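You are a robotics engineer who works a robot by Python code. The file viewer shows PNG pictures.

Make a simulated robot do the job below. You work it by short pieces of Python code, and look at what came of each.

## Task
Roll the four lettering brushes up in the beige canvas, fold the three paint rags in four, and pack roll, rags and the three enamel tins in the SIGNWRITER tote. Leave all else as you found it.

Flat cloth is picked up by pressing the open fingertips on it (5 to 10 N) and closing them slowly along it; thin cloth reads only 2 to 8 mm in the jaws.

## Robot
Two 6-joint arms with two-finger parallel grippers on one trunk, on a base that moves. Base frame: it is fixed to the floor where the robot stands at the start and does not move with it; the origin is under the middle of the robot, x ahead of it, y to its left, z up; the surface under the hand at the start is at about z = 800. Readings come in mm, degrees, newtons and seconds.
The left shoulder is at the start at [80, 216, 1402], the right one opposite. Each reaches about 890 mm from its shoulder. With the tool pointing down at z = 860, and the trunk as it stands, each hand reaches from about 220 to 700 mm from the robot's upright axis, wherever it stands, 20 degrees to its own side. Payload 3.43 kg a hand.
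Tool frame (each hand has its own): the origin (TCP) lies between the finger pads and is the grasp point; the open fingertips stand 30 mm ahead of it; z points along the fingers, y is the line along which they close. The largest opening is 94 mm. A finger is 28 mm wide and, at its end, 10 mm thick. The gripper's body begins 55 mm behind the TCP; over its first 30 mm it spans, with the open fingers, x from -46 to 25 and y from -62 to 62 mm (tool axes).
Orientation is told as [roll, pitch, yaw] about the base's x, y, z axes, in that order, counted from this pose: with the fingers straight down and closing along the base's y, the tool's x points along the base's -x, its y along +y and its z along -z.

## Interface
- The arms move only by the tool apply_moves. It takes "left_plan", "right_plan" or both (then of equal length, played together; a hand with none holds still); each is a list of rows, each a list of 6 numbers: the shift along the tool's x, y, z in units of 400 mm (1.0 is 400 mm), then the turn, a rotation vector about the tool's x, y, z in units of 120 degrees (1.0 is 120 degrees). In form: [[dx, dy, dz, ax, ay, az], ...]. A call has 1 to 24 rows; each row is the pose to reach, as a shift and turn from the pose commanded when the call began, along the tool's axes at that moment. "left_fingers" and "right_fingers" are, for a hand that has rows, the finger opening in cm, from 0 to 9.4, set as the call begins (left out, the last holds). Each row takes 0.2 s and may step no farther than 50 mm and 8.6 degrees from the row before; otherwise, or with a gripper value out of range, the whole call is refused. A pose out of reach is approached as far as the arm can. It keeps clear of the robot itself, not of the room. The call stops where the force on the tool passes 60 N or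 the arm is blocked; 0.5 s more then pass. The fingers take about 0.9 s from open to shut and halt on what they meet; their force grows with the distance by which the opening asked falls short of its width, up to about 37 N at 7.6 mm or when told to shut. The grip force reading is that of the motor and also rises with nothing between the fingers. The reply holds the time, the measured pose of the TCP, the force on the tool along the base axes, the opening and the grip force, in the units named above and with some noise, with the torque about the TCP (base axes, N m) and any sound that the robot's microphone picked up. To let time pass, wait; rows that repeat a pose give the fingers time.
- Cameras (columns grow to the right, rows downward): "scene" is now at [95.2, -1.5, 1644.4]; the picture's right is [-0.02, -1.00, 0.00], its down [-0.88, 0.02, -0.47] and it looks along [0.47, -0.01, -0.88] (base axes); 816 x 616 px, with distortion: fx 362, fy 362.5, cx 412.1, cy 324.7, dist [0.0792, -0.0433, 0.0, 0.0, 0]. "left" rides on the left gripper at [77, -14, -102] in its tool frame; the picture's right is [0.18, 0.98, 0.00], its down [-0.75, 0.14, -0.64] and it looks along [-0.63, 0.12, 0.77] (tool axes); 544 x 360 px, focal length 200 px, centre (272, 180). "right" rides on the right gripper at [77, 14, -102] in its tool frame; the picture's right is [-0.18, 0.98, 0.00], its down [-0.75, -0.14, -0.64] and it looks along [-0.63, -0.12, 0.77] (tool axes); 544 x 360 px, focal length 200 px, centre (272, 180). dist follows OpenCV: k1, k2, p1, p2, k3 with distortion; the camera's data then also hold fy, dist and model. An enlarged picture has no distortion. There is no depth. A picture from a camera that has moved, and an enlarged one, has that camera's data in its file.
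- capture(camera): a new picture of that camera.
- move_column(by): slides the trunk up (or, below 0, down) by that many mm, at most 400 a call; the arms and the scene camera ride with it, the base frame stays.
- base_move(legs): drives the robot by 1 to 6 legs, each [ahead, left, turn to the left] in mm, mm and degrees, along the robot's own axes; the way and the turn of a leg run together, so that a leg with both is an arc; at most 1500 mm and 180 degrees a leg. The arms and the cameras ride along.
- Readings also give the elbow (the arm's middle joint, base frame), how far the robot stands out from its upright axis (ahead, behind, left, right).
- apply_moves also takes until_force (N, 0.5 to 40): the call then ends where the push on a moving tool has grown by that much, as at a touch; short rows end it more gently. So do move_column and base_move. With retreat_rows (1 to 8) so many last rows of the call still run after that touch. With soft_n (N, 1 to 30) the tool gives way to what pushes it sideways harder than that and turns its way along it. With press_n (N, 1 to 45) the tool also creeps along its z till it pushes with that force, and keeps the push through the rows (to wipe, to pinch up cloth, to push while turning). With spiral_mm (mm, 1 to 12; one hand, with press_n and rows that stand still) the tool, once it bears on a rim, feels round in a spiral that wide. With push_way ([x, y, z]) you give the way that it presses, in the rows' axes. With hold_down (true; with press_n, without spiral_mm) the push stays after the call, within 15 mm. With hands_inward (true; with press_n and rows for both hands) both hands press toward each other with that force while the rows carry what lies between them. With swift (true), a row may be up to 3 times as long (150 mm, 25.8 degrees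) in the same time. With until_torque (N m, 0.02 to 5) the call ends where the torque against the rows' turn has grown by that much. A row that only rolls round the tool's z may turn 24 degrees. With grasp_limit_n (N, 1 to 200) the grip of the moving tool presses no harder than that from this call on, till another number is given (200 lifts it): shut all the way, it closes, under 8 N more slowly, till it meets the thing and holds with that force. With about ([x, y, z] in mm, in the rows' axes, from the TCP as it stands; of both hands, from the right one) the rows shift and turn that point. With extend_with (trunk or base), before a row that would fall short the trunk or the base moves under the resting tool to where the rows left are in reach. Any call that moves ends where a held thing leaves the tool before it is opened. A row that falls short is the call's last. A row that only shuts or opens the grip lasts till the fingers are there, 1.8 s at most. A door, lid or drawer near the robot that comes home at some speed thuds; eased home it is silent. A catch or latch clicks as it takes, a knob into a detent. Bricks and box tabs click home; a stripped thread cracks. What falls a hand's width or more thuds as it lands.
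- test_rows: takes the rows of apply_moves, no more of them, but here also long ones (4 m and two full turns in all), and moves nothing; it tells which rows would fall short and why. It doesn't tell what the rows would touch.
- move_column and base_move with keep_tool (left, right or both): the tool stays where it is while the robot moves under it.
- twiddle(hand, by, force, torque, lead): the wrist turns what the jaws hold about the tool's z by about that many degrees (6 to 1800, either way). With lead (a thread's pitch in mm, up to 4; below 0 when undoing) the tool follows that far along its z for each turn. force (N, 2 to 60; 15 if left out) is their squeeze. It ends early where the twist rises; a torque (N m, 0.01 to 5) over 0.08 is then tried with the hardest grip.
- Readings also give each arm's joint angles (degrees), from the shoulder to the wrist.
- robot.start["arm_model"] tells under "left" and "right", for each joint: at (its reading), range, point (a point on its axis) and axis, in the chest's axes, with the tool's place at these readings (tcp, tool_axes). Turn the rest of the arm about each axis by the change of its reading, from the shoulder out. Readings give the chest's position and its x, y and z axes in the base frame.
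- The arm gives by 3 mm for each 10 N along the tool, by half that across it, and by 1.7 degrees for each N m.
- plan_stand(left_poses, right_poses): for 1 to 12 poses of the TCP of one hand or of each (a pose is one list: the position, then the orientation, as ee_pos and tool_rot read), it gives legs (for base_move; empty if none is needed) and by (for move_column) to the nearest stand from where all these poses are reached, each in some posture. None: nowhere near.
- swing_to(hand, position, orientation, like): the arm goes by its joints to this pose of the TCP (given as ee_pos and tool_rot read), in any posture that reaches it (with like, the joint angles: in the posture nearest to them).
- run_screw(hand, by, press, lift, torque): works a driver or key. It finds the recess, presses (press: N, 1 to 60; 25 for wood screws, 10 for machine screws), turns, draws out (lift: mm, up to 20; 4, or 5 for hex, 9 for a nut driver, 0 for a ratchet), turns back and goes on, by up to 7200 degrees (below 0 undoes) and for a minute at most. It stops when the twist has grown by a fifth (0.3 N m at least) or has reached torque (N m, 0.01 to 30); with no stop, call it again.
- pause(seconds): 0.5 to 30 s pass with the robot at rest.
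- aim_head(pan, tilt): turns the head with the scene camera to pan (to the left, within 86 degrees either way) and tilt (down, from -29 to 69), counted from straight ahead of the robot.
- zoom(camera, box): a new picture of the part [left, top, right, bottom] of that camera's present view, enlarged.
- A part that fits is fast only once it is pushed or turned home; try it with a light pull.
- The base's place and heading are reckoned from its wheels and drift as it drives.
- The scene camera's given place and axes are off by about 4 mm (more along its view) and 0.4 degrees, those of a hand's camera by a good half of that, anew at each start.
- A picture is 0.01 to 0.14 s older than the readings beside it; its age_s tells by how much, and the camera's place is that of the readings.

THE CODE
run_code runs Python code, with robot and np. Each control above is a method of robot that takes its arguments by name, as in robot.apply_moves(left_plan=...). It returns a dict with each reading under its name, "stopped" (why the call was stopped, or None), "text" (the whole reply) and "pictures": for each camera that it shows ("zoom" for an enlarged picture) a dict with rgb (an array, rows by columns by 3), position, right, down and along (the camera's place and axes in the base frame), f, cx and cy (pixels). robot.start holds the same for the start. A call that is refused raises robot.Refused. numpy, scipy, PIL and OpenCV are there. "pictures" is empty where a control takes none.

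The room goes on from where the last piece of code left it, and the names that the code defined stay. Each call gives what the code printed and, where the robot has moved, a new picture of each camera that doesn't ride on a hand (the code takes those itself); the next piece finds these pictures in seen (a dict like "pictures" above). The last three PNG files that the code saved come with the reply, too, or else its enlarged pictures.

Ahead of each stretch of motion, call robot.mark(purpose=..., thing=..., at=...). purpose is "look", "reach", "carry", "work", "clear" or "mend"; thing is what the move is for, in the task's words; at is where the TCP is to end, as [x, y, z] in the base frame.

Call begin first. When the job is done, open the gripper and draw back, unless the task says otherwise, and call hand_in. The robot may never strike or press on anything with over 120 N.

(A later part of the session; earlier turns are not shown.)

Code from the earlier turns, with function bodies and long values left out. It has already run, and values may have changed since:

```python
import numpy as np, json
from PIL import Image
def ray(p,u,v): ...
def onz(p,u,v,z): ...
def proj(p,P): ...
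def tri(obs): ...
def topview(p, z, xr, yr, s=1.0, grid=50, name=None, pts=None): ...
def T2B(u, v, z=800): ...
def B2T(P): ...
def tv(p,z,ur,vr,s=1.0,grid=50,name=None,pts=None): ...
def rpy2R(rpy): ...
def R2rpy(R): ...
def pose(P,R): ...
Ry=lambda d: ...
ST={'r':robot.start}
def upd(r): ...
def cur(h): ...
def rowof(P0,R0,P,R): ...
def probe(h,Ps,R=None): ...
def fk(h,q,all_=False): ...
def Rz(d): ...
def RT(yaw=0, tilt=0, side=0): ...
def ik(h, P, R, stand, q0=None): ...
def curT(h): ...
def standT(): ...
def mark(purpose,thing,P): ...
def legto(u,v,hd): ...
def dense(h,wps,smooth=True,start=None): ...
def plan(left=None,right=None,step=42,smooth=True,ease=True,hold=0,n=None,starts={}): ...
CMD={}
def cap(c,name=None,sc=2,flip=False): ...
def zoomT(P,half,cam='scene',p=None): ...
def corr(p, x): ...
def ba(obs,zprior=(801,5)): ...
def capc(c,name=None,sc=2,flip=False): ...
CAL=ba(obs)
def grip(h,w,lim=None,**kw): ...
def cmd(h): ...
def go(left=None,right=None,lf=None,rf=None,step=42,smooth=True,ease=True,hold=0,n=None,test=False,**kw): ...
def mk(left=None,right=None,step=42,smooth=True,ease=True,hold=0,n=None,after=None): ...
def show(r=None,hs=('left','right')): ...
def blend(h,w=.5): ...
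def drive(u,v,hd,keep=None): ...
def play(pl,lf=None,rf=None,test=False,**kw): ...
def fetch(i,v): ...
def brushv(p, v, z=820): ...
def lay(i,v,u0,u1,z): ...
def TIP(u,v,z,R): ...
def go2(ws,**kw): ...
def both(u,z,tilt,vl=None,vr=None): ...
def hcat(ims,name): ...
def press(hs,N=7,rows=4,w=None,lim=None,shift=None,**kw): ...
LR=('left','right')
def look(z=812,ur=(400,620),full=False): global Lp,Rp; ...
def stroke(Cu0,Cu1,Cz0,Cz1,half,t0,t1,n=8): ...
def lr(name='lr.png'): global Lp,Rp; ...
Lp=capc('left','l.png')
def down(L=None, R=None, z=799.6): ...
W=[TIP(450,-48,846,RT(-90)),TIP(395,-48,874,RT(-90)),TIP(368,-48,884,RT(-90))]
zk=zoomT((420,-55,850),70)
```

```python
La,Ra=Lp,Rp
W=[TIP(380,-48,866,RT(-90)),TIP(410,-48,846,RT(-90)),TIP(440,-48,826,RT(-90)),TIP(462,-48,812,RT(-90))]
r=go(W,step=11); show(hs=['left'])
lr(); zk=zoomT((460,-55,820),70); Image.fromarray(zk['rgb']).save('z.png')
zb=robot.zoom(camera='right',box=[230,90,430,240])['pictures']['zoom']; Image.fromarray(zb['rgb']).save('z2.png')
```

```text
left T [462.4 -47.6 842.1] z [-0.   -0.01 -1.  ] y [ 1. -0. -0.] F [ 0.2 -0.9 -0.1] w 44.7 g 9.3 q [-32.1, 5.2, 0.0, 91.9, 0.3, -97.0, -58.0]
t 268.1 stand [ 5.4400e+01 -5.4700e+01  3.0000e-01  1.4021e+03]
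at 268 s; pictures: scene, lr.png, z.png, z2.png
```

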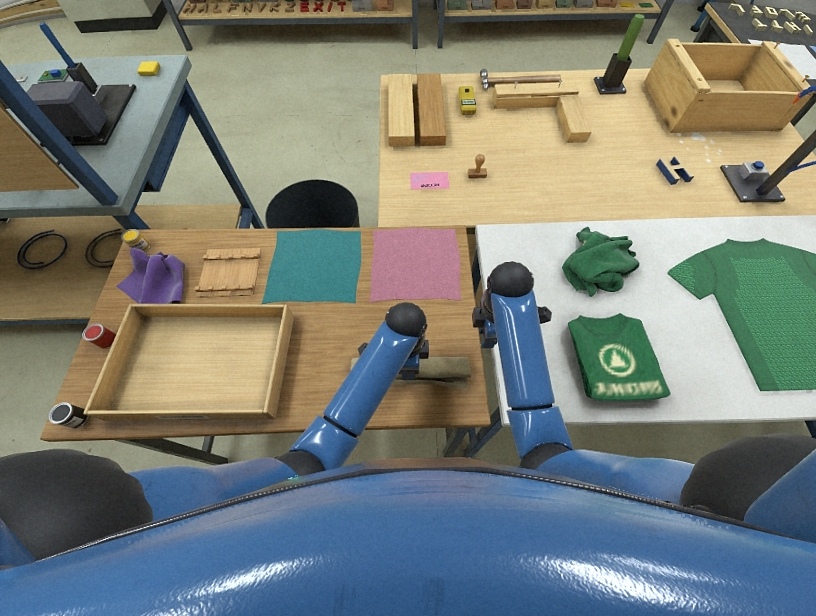

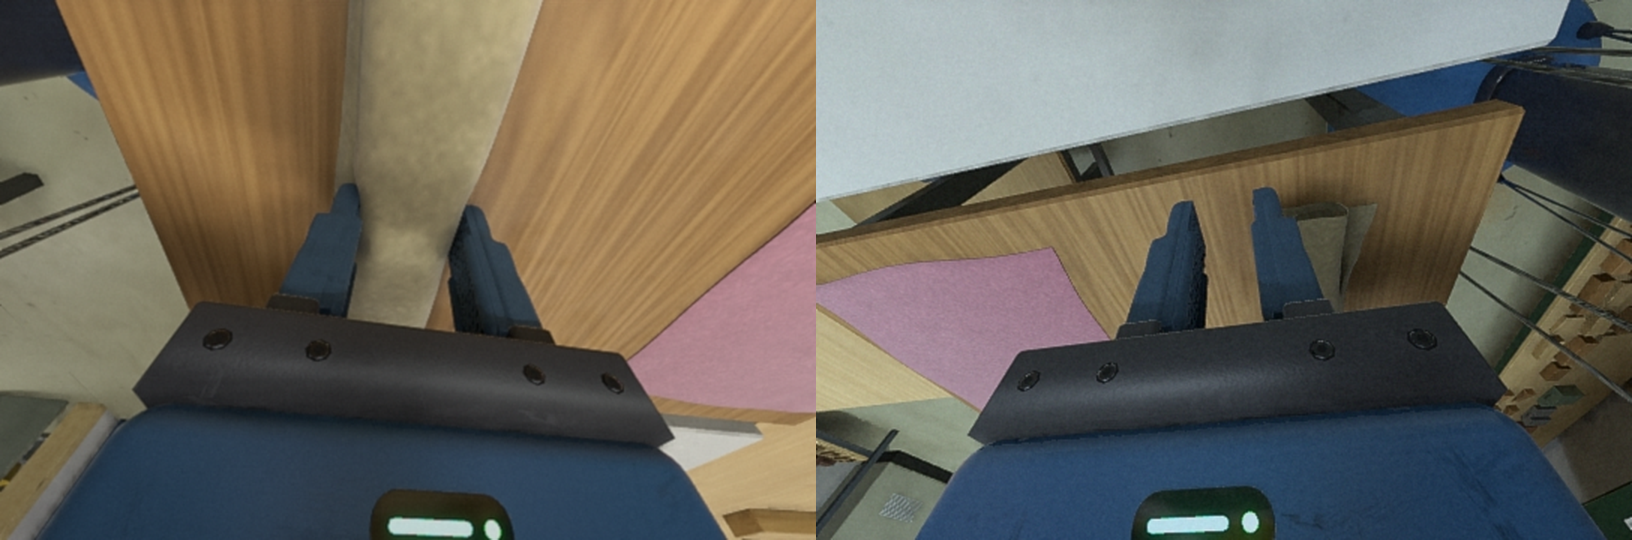

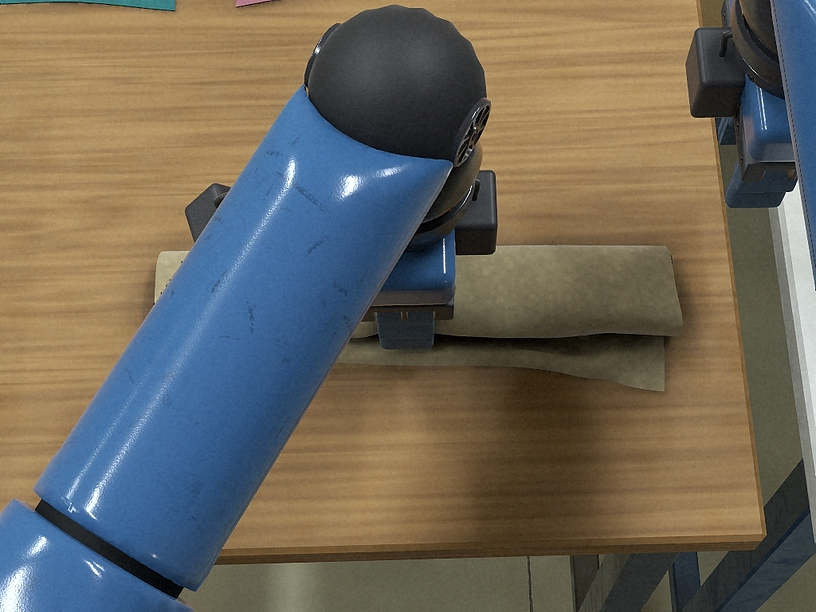

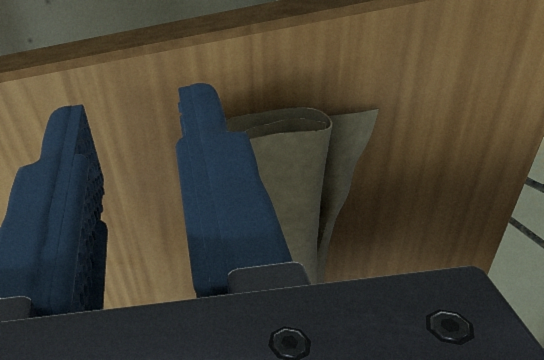

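```python
s=np.array(standT()[:2])
print('tri anchor',tri([(La,325/1.5,135/1.5),(Ra,(1592-816)/1.5,30/1.5)]))
for z in (150,250,350):
    print(z,'L',[(B2T(onz(La,a/1.5,b/1.5,z))[:2]-s).round(0).tolist() for a,b in ((155,90),(230,143),(280,170),(320,175),(350,172),(325,135),(218,68),(205,72),(218,20))])
    print(z,'R',[(B2T(onz(Ra,(a-816)/1.5,b/1.5,z))[:2]-s).round(0).tolist() for a,b in ((1357,88),(1400,115),(1480,100),(1595,30))])
print('foot',B2T(onz(La,85/1.5,175/1.5,0)))
Image.fromarray(La['rgb'][:180,:280]).resize((1120,720),Image.LANCZOS).save('b.png')
```

```text
tri anchor (array([ 154.47150201, -237.84054904,  623.8401683 ]), [85.3, 85.3])
150 L [[-298.0, -178.0], [-137.0, -278.0], [-7.0, -331.0], [110.0, -325.0], [197.0, -298.0], [123.0, -206.0], [-132.0, -99.0], [-165.0, -113.0], [-113.0, -5.0]]
150 R [[148.0, -70.0], [33.0, 13.0], [-157.0, 14.0], [-359.0, -86.0]]
250 L [[-229.0, -147.0], [-87.0, -236.0], [29.0, -283.0], [132.0, -278.0], [209.0, -254.0], [144.0, -173.0], [-82.0, -78.0], [-111.0, -91.0], [-65.0, 5.0]]
250 R [[182.0, -92.0], [82.0, -19.0], [-86.0, -17.0], [-265.0, -106.0]]
350 L [[-160.0, -117.0], [-36.0, -194.0], [64.0, -236.0], [154.0, -230.0], [221.0, -210.0], [164.0, -140.0], [-32.0, -57.0], [-58.0, -68.0], [-18.0, 16.0]]
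350 R [[217.0, -114.0], [130.0, -50.0], [-16.0, -49.0], [-170.0, -126.0]]
foot [-679.29493383 -604.89468236    0.        ]
at 268 s; pictures: b.png
```

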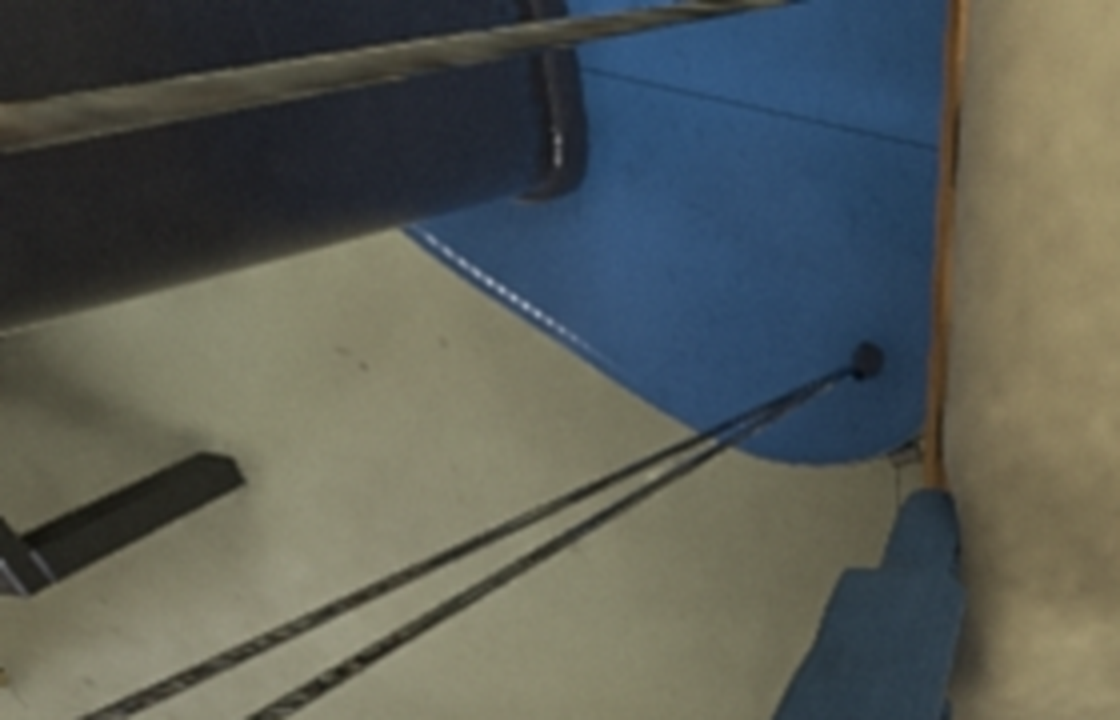

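```python
mark('carry','canvas roll',(398,-48,833))
r=go([TIP(458,-48,804,RT(-90)),TIP(440,-48,802.8,RT(-90)),TIP(398,-48,802.8,RT(-90))],step=9); show(hs=['left'])
mark('clear','canvas roll',(440,10,900))
r=go([TIP(398,-48,804.5,RT(-90))],n=1,hold=2,lf=62,grasp_limit_n=200)
r=go([TIP(398,-48,835,RT(-90)),TIP(470,40,870,RT(-90))],step=25); show(hs=['left'])
lr(); zk=zoomT((420,-55,810),70); Image.fromarray(zk['rgb']).save('z.png')
```

```text
left T [397.6 -48.7 832.4] z [-0.  0. -1.] y [ 1. -0.  0.] F [ 1.1 -0.4  1.7] w 44.7 g 9.4 q [-38.4, -2.9, 0.0, 99.4, -0.2, -96.6, -51.8]
t 270.1 stand [ 5.4400e+01 -5.4700e+01  3.0000e-01  1.4021e+03]
left T [469.9  40.2 900.8] z [-0.  0. -1.] y [ 1.  0. -0.] F [-0.3  0.2  1. ] w 61.6 g 0.0 q [-19.7, 1.4, 0.0, 107.0, -0.1, -108.5, -70.5]
t 273.2 stand [ 5.4400e+01 -5.4700e+01  3.0000e-01  1.4021e+03]
at 273 s; pictures: scene, lr.png, z.png
```

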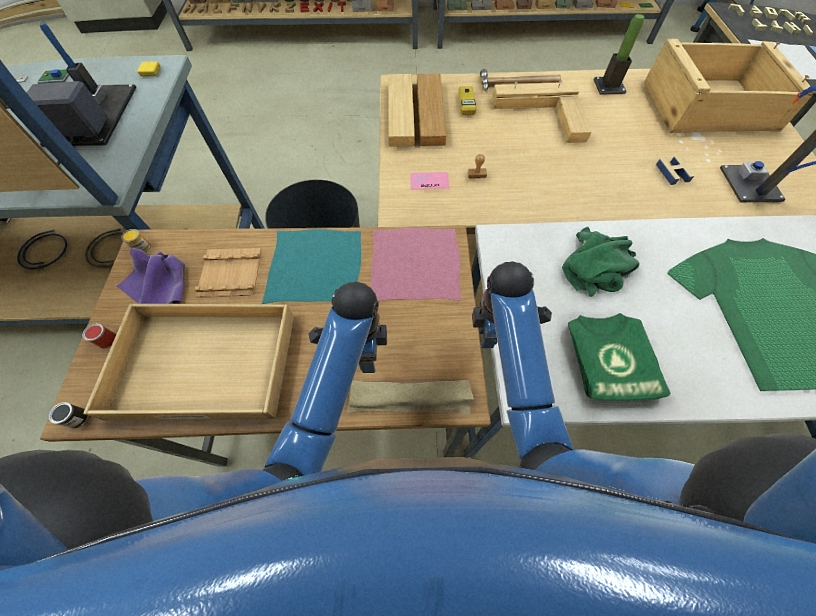

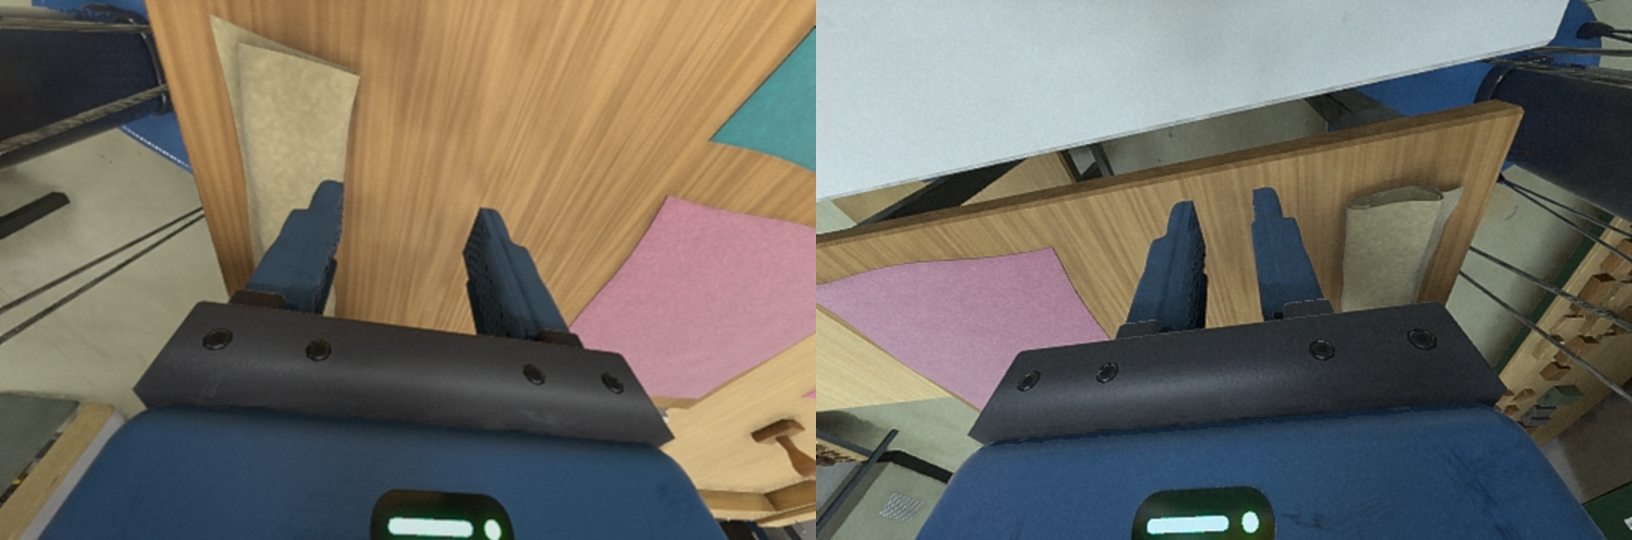

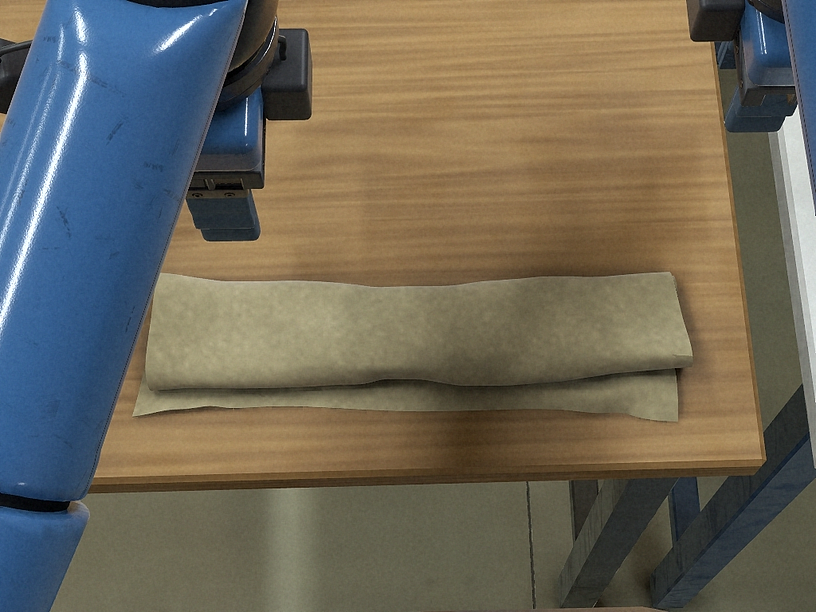

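```python
print(standT())
```

```text
(np.float64(54.42065844039662), np.float64(-54.67761822641589), np.float64(0.3000000000000007), 1402.1)
at 273 s; pictures: none, as the robot has not moved
```

```python
S=capc('scene','scene.png')
tv(S,800,(300,950),(-260,780),1.3,50,'top.png')
print(ST['r']['text'])
```

```text
time: 273.2
left_ee_pos: [458.7, -109.4, 900.8]
left_tool_rot: [-0.1, 0.1, -108.3]
left_force: [-0.2, 0.3, 1.0]
left_ft_torque: [0.25, 0.05, 0.24]
left_width: 61.6
left_grasp_force: 0.0
left_joint angles: [-19.7, 1.4, 0.0, 107.0, -0.1, -108.5, -70.5]
left_elbow: [212.0, 82.0, 1041.0]
right_ee_pos: [410.3, -380.5, 898.3]
right_tool_rot: [0.0, 0.1, 71.7]
right_force: [-0.5, -0.3, -0.2]
right_ft_torque: [0.15, -0.12, 0.02]
right_width: 26.2
right_grasp_force: 0.1
right_joint angles: [-5.8, 4.2, 0.0, 103.2, -0.1, -107.5, -84.0]
right_elbow: [103.0, -313.0, 1044.0]
left joints allow a turn about the tool's z of: [100.0, -240.0]
trunk travel left (down, up): [-734.0, 106.0]
robot x, y, heading: [34.5, -69.0, -18.0]
stands out: [500.0, 410.0, 330.0, 370.0]
chest position: [32.3, -70.0, 1402.1]
chest axes: [[0.9504, -0.3109, -0.0001], [0.3109, 0.9504, 0.0001], [0.0, -0.0001, 1.0]]
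head pan, tilt: [-1.3, 62.0]
at 273 s; pictures: scene.png, top.png
```

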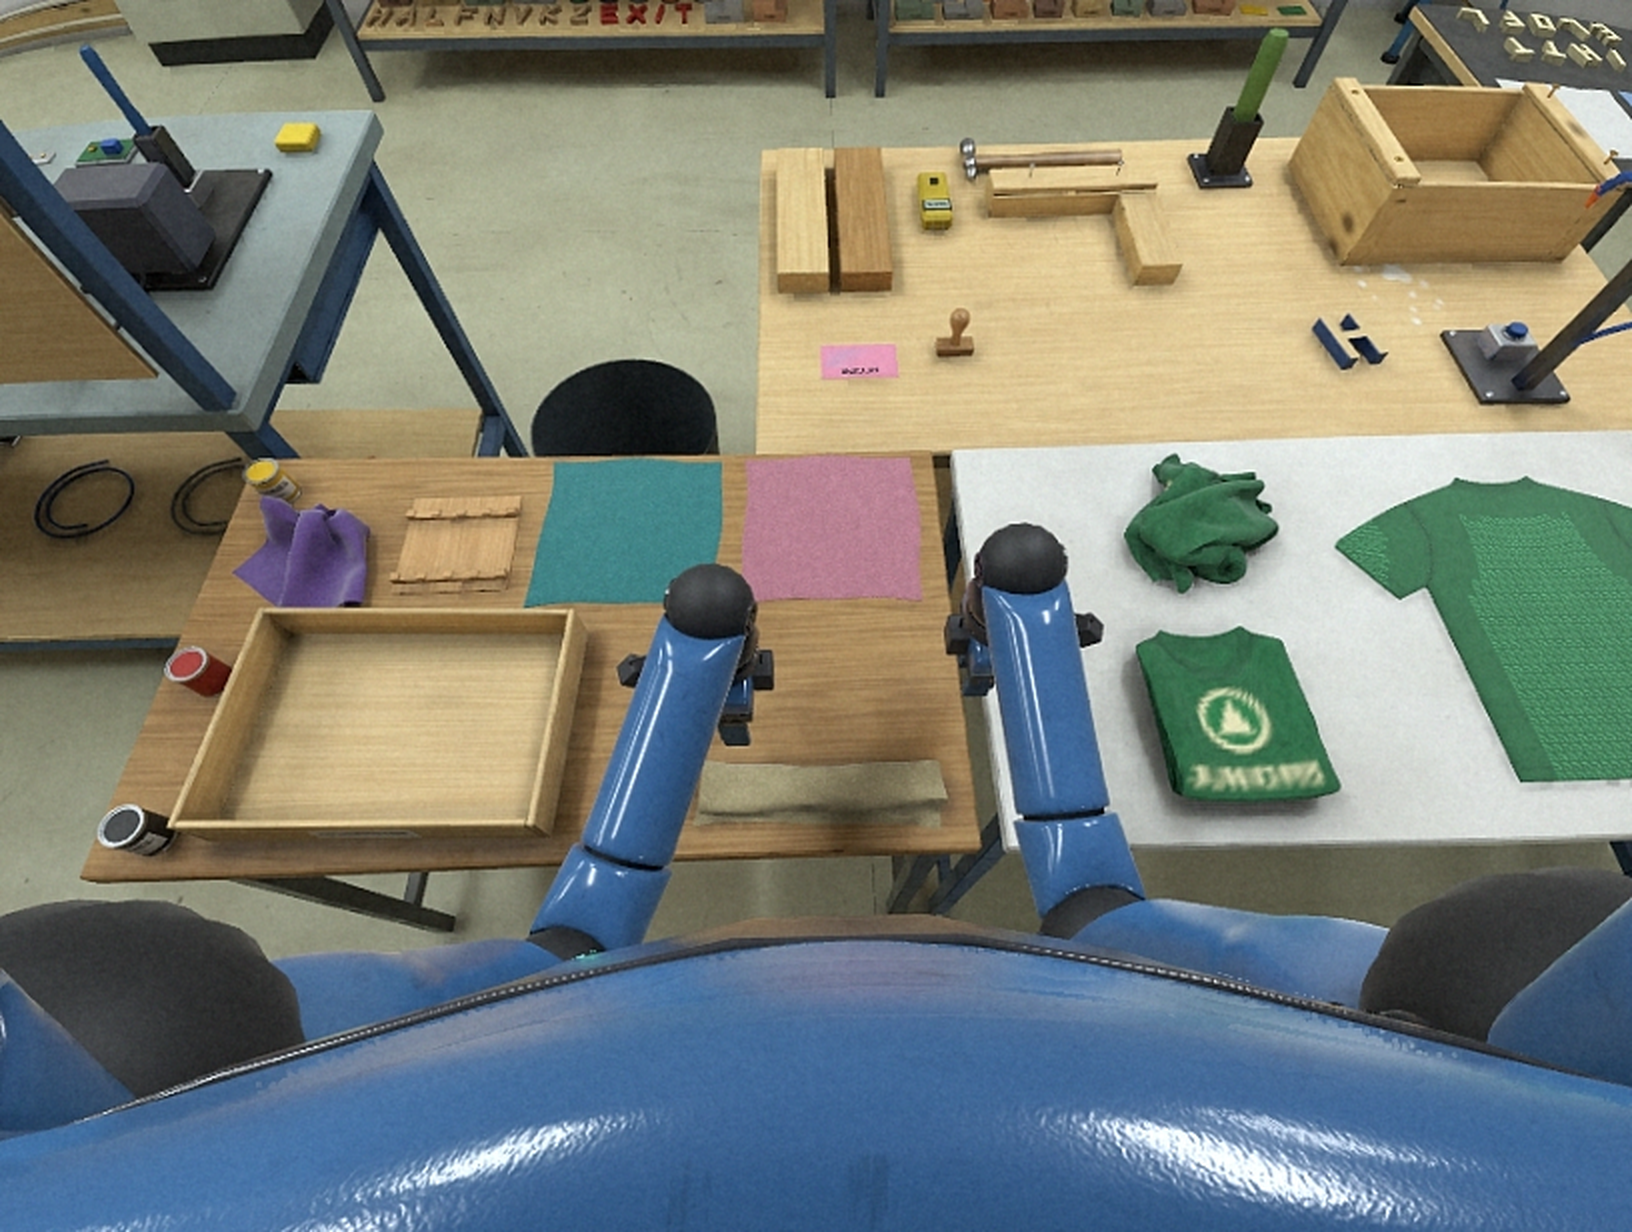

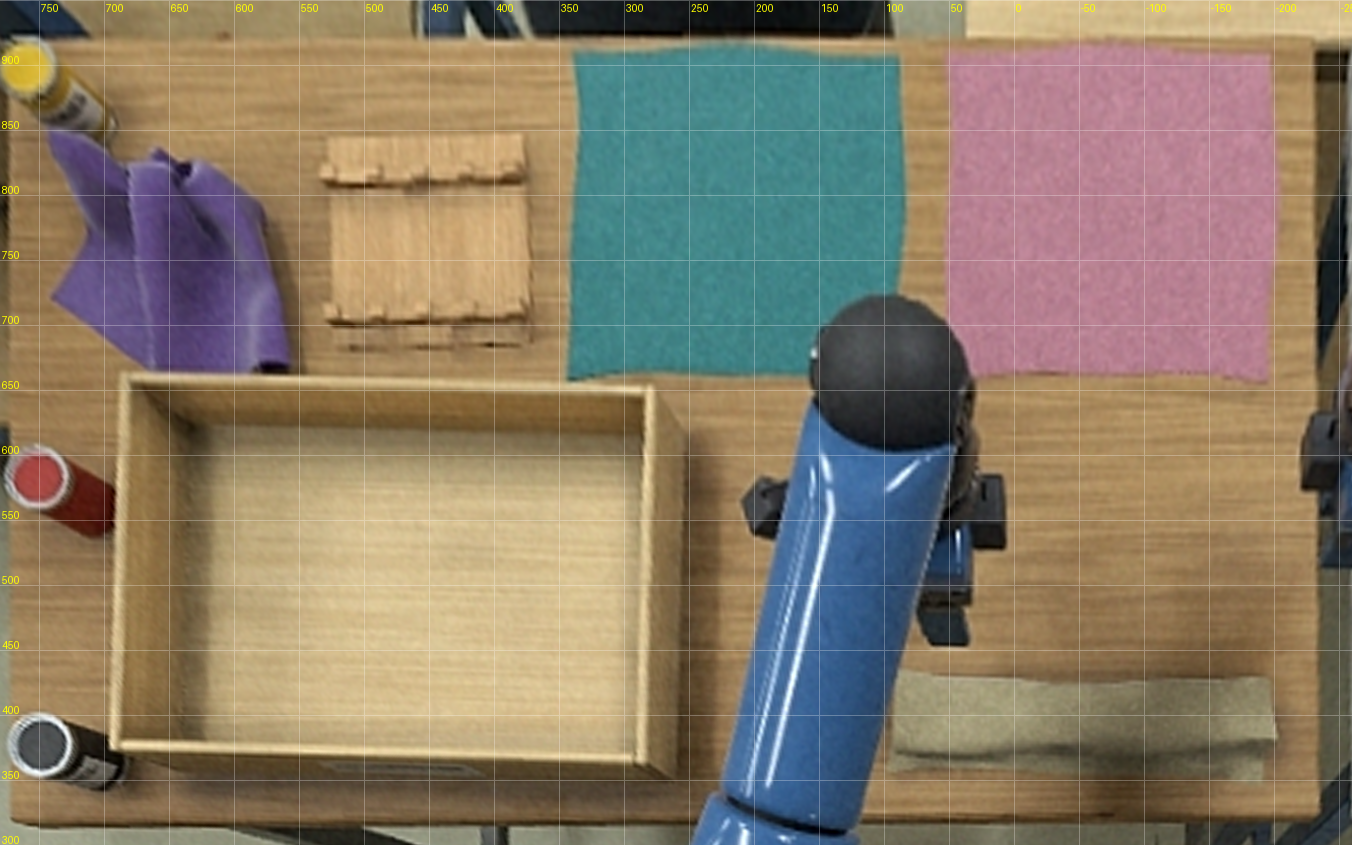

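```python
st=standT()
for h,v,yaw in (('left',38,-90),('right',-179,90)):
    for u,z,t in ((670,799.6,0),(670,830,0),(500,845,0),(580,905,0),(681,808,0),(725,806,12),(735,850,20)):
        P,R=TIP(u,v,z,RT(yaw,t)); print(h,u,z,t,ik(h,P,R,st))
lr()
a=tv(Lp,801,(600,930),(-230,120),2,25); b=tv(Rp,801,(600,930),(-230,120),2,25)
Z=corr(zoomT((780,-70,800),60),CAL['scene']); c=tv(Z,801,(600,930),(-230,120),2,25)
hcat([a,b,c],'top.png')
```

```text
left 670 799.6 0 (array([-13.,  37.,   0.,  41.,   0., -78., -77.]), 0.0)
left 670 830 0 (array([-13.,  35.,   0.,  51.,   0., -86., -77.]), 0.0)
left 500 845 0 (array([ -19.,    5.,    0.,   98.,    0., -103.,  -71.]), 0.0)
left 580 905 0 (array([ -16.,   19.,    0.,   90.,    0., -109.,  -75.]), 0.0)
left 681 808 0 (array([-13.,  39.,   0.,  38.,   0., -78., -77.]), 0.0)
left 725 806 12 (array([-13.,  39.,   0.,  38.,  -3., -65., -76.]), 0.0)
left 735 850 20 (array([-14.,  31.,   0.,  58.,  -5., -70., -76.]), 0.0)
right 670 799.6 0 (array([ -9.,  34.,   0.,  46.,   0., -80., -80.]), 0.0)
right 670 830 0 (array([ -9.,  33.,   0.,  54.,   0., -87., -80.]), 0.0)
right 500 845 0 (array([ -14.,    3.,    0.,  100.,    0., -103.,  -76.]), 0.0)
right 580 905 0 (array([ -11.,   17.,    0.,   93.,    0., -110.,  -78.]), 0.0)
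right 681 808 0 (array([ -9.,  37.,   0.,  43.,   0., -80., -81.]), 0.0)
right 725 806 12 (array([ -9.,  36.,   0.,  43.,  -2., -67., -80.]), 0.0)
right 735 850 20 (array([-10.,  29.,   0.,  61.,  -4., -71., -79.]), 0.0)
at 273 s; pictures: lr.png
```

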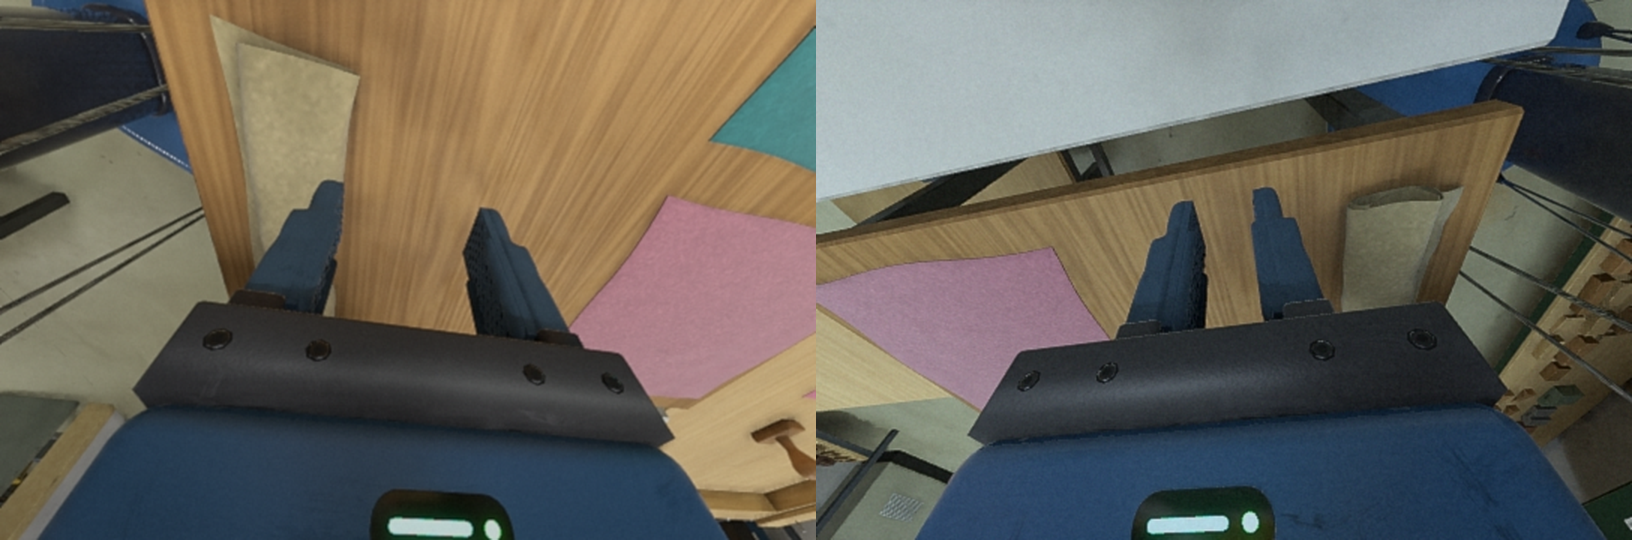

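```python
hcat([a,b,c],'top3.png')
print(B2T(onz(Lp,668/1.5,197/1.5,801)), B2T(onz(Rp,(1053-816)/1.5,247/1.5,801)))
```

```text
[662.50941348  52.7944607  801.        ] [ 660.19713035 -197.4094259   801.        ]
at 273 s; pictures: none, as the robot has not moved
```

```python
import os; print(os.getcwd(), a.size)
hcat([x.resize((525,495)) for x in (a,b,c)],'top.png')
```

```text
/workdir/runs/start0 (700, 660)
at 273 s; pictures: top.png
```

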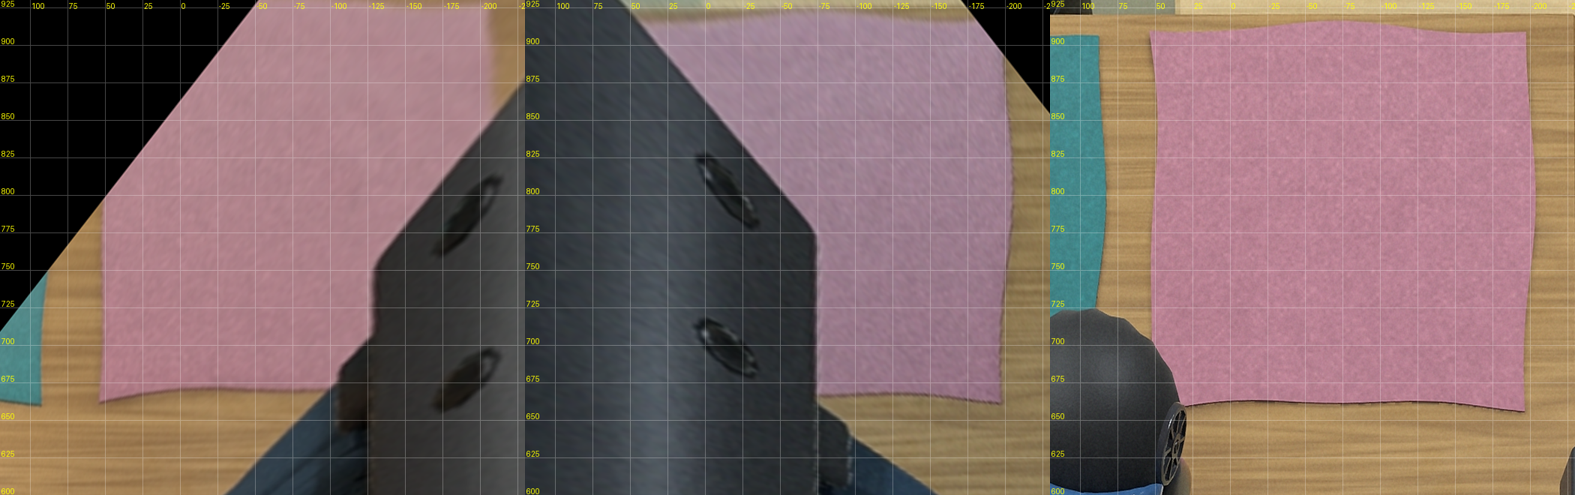

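```python
RL,RR=RT(-90),RT(90)
mark('reach','pink paint rag',(671,37,830))
r=go([TIP(630,38,850,RL),TIP(671,37,818,RL)],[TIP(635,-187,850,RR),TIP(671,-181,818,RR)],lf=26,rf=26,grasp_limit_n=200)
show(); lr()
a=tv(Lp,802,(620,720),(0,100),6,10); b=tv(Rp,802,(620,720),(-240,-140),6,10)
hcat([a,b],'top.png')
```

```text
left T [670.4  37.1 849.2] z [-0.  0. -1.] y [ 1.  0. -0.] F [ 1.2 -0.   2. ] w 25.6 g 0.1 q [-13.1, 36.0, 0.0, 46.7, -0.1, -82.9, -77.1]
right T [ 670.1 -181.   848. ] z [ 0. -0. -1.] y [-1. -0.  0.] F [-0.4 -1.2 -1. ] w 26.2 g 0.0 q [-9.4, 33.9, 0.0, 50.2, -0.1, -84.1, -80.4]
t 275.0 stand [ 5.4300e+01 -5.4700e+01  3.0000e-01  1.4022e+03]
at 275 s; pictures: scene, lr.png, top.png
```

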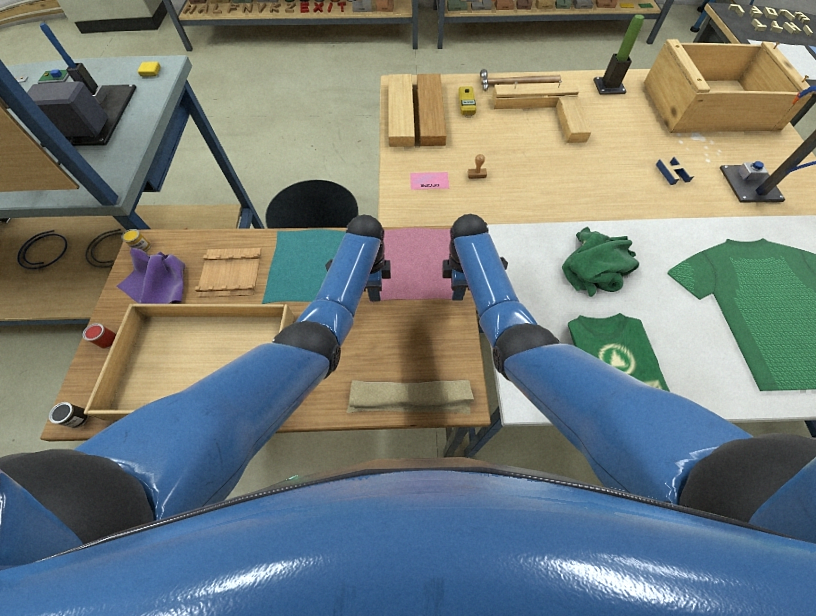

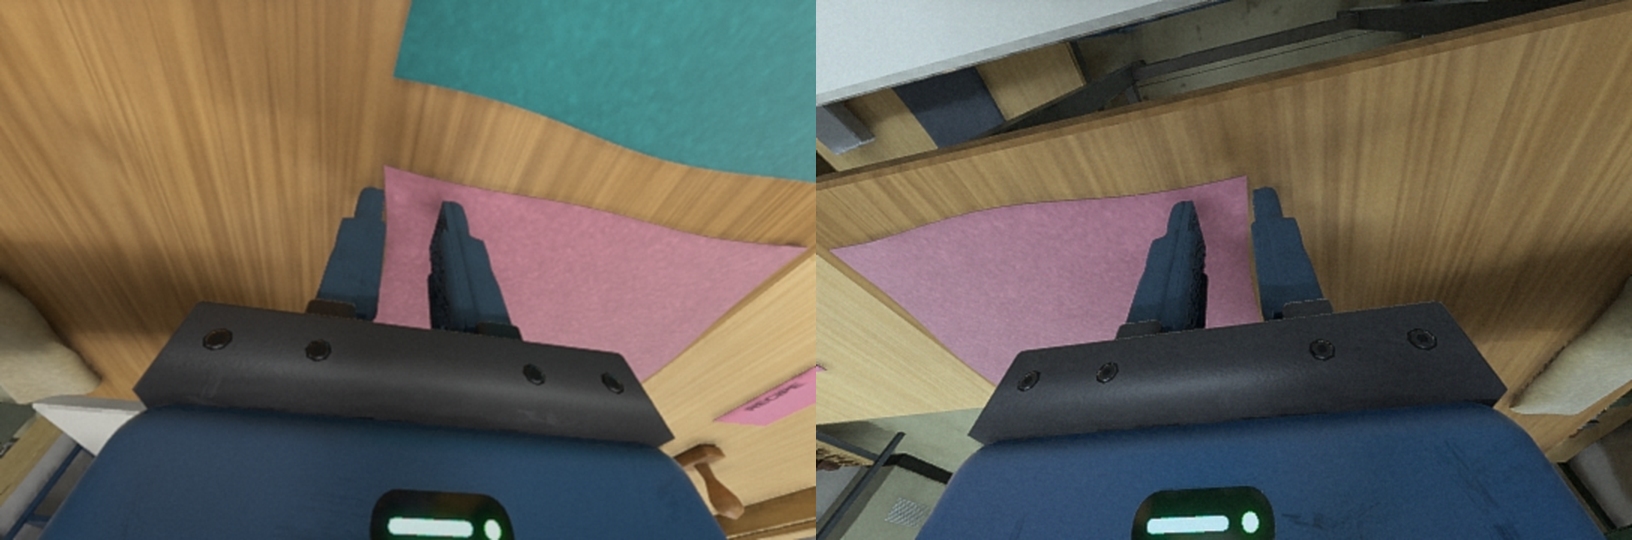

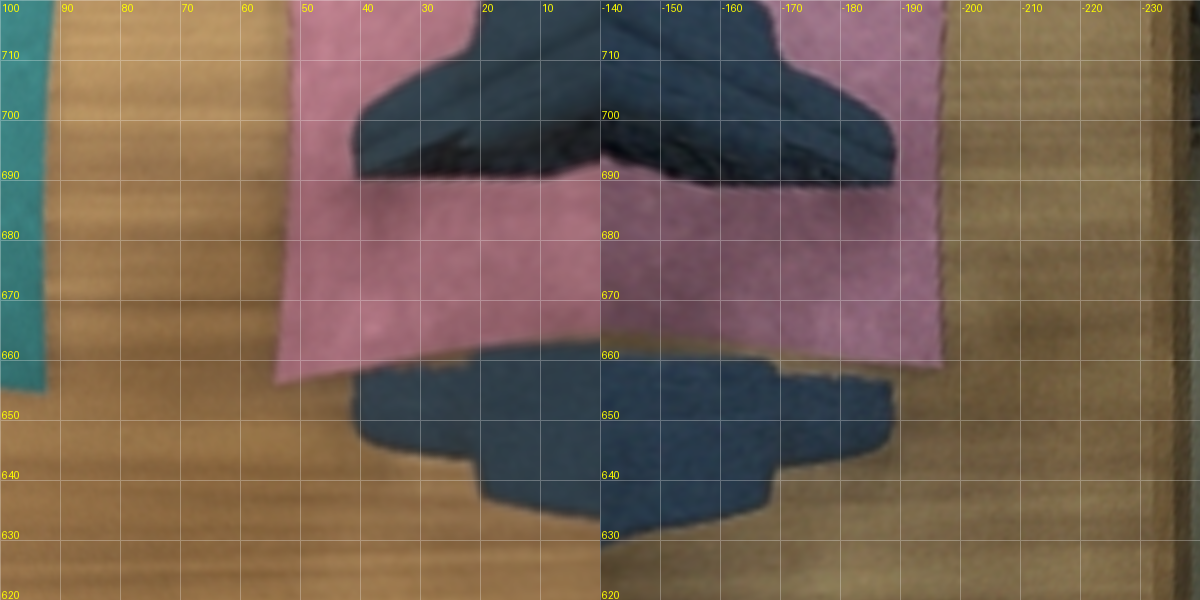

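```python
r=down((668.8,37,RL),(670.5,-180.5,RR)); show()
r=grip(LR,0,7); CMD.clear(); show(); lr()
```

```text
left T [669.7  36.9 831.4] z [ 0.  0. -1.] y [ 1. -0.  0.] F [ 1.9 -0.   5.7] w 25.8 g 0.0 q [-13.1, 37.2, 0.0, 41.3, -0.1, -78.4, -77.1]
right T [ 671.  -180.1  831.4] z [ 0. -0. -1.] y [-1. -0. -0.] F [ 0.7 -1.1  2.5] w 26.2 g 0.0 q [-9.5, 35.2, 0.0, 44.7, -0.1, -79.9, -80.3]
t 276.1 stand [ 5.4400e+01 -5.4700e+01  3.0000e-01  1.4023e+03]
left T [669.9  36.5 831.5] z [ 0. -0. -1.] y [1. 0. 0.] F [-1.6 -0.5  7.5] w 0.0 g 1.3 q [-13.1, 37.0, 0.0, 41.6, 0.0, -78.4, -77.1]
right T [ 671.4 -180.2  831.6] z [ 0.  0. -1.] y [-1. -0.  0.] F [0.5 0.4 2.8] w 0.1 g 1.3 q [-9.4, 35.5, 0.0, 44.4, 0.1, -79.9, -80.4]
t 281.3 stand [ 5.4400e+01 -5.4700e+01  3.0000e-01  1.4021e+03]
at 281 s; pictures: scene, lr.png
```

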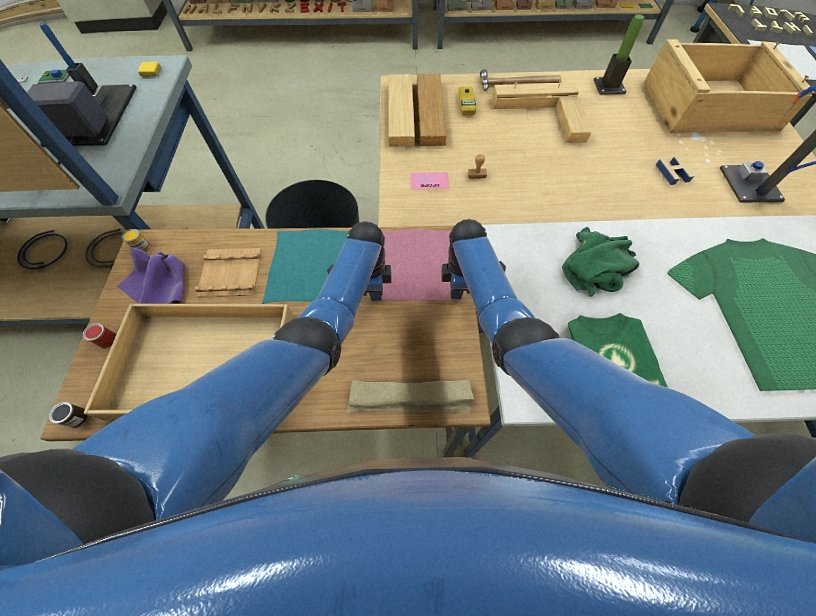

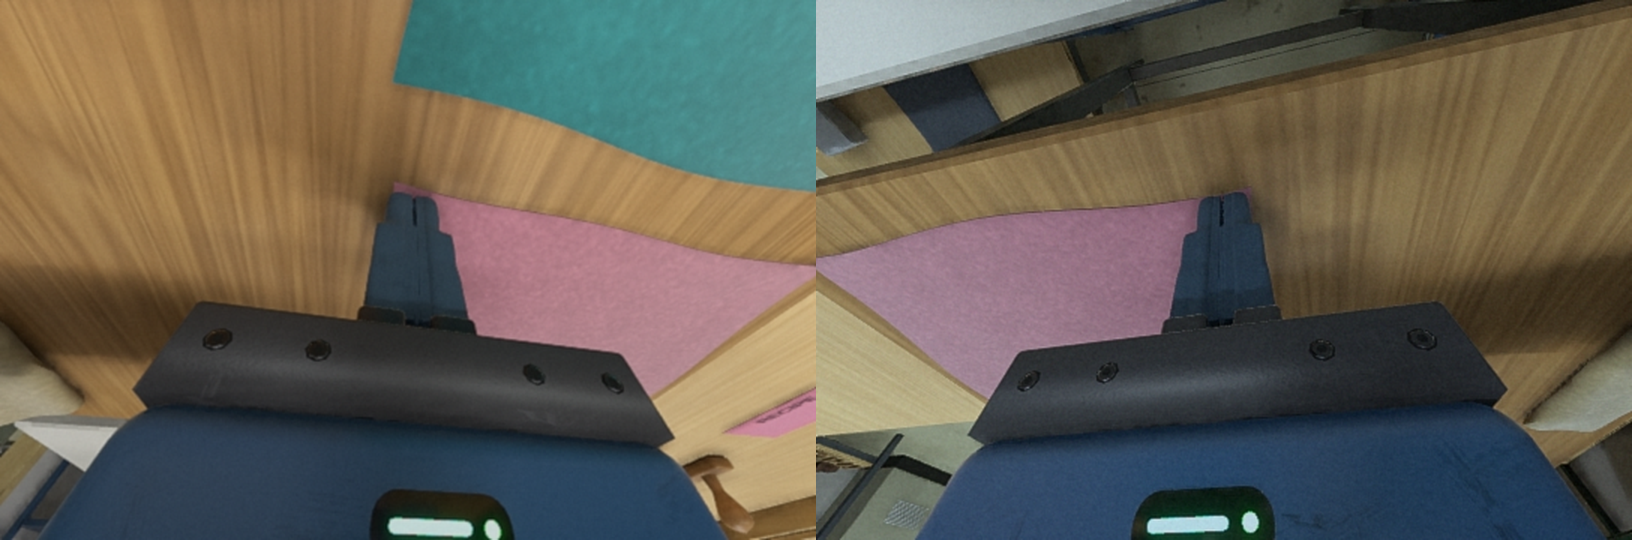

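```python
a=tv(Lp,802,(620,720),(0,100),6,10); b=tv(Rp,802,(620,720),(-240,-140),6,10)
hcat([a,b],'top.png')
Z=corr(zoomT((780,-70,800),60),CAL['scene']); tv(Z,801,(600,930),(-230,120),2,25,'top2.png')
zl=robot.zoom(camera='left',box=[230,100,320,160])['pictures']['zoom']; zr=robot.zoom(camera='right',box=[225,100,315,160])['pictures']['zoom']
hcat([Image.fromarray(z['rgb']) for z in (zl,zr)],'z.png')
```

```text
at 281 s; pictures: top.png, top2.png, z.png
```

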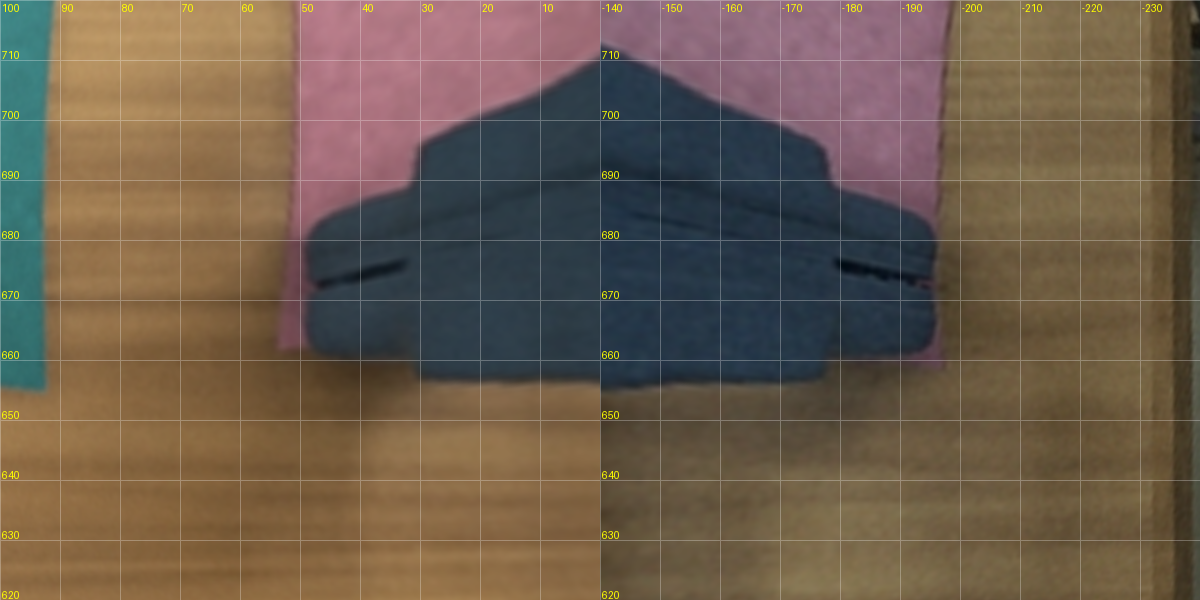

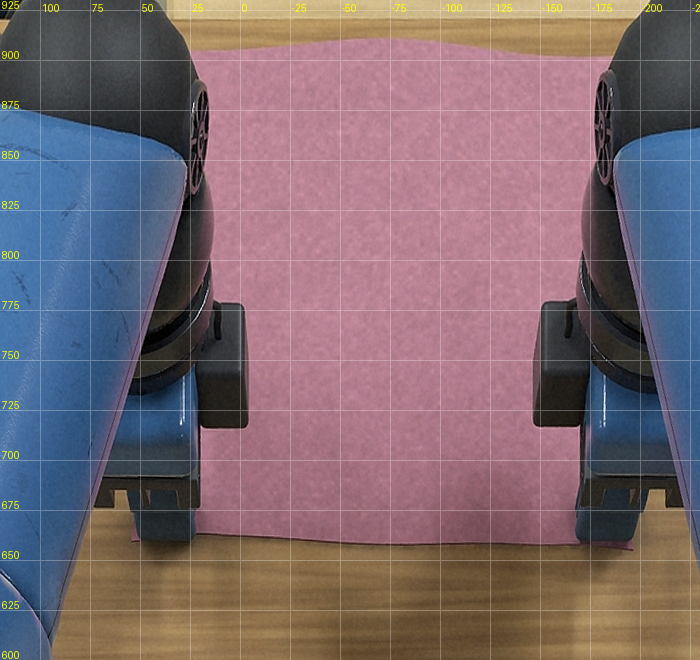

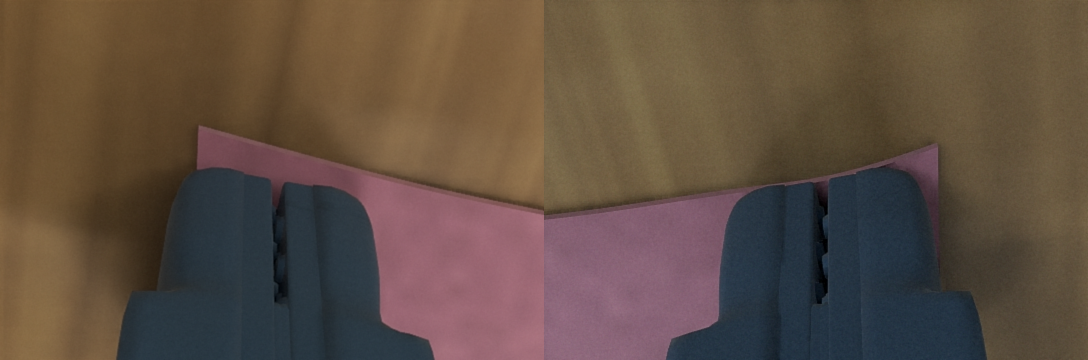

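```python
mark('mend','pink paint rag',(689,36,830))
r=go([TIP(672,36.5,810,RL),TIP(689,36,812,RL)],[TIP(673,-180,810,RR),TIP(687,-180,812,RR)],lf=44,rf=44,step=8,ease=False,grasp_limit_n=200); show(); lr()
a=tv(Lp,802,(630,730),(0,100),6,10); b=tv(Rp,802,(630,730),(-240,-140),6,10)
hcat([a,b],'top.png')
Z=zoomT((750,640,810),40); Image.fromarray(Z['rgb']).save('z.png')
```

```text
left T [688.3  36.5 840.4] z [ 0. -0. -1.] y [1. 0. 0.] F [-0.7 -1.7  1.8] w 43.5 g 0.1 q [-12.7, 42.0, 0.0, 34.0, 0.0, -75.9, -77.5]
right T [ 685.9 -180.4  839.8] z [-0.  0. -1.] y [-1. -0.  0.] F [-1.1 -0.1 -0.8] w 43.9 g 0.0 q [-9.1, 38.8, 0.0, 39.9, 0.1, -78.8, -80.7]
t 282.8 stand [ 5.4400e+01 -5.4700e+01  3.0000e-01  1.4021e+03]
at 283 s; pictures: scene, lr.png, top.png, z.png
```

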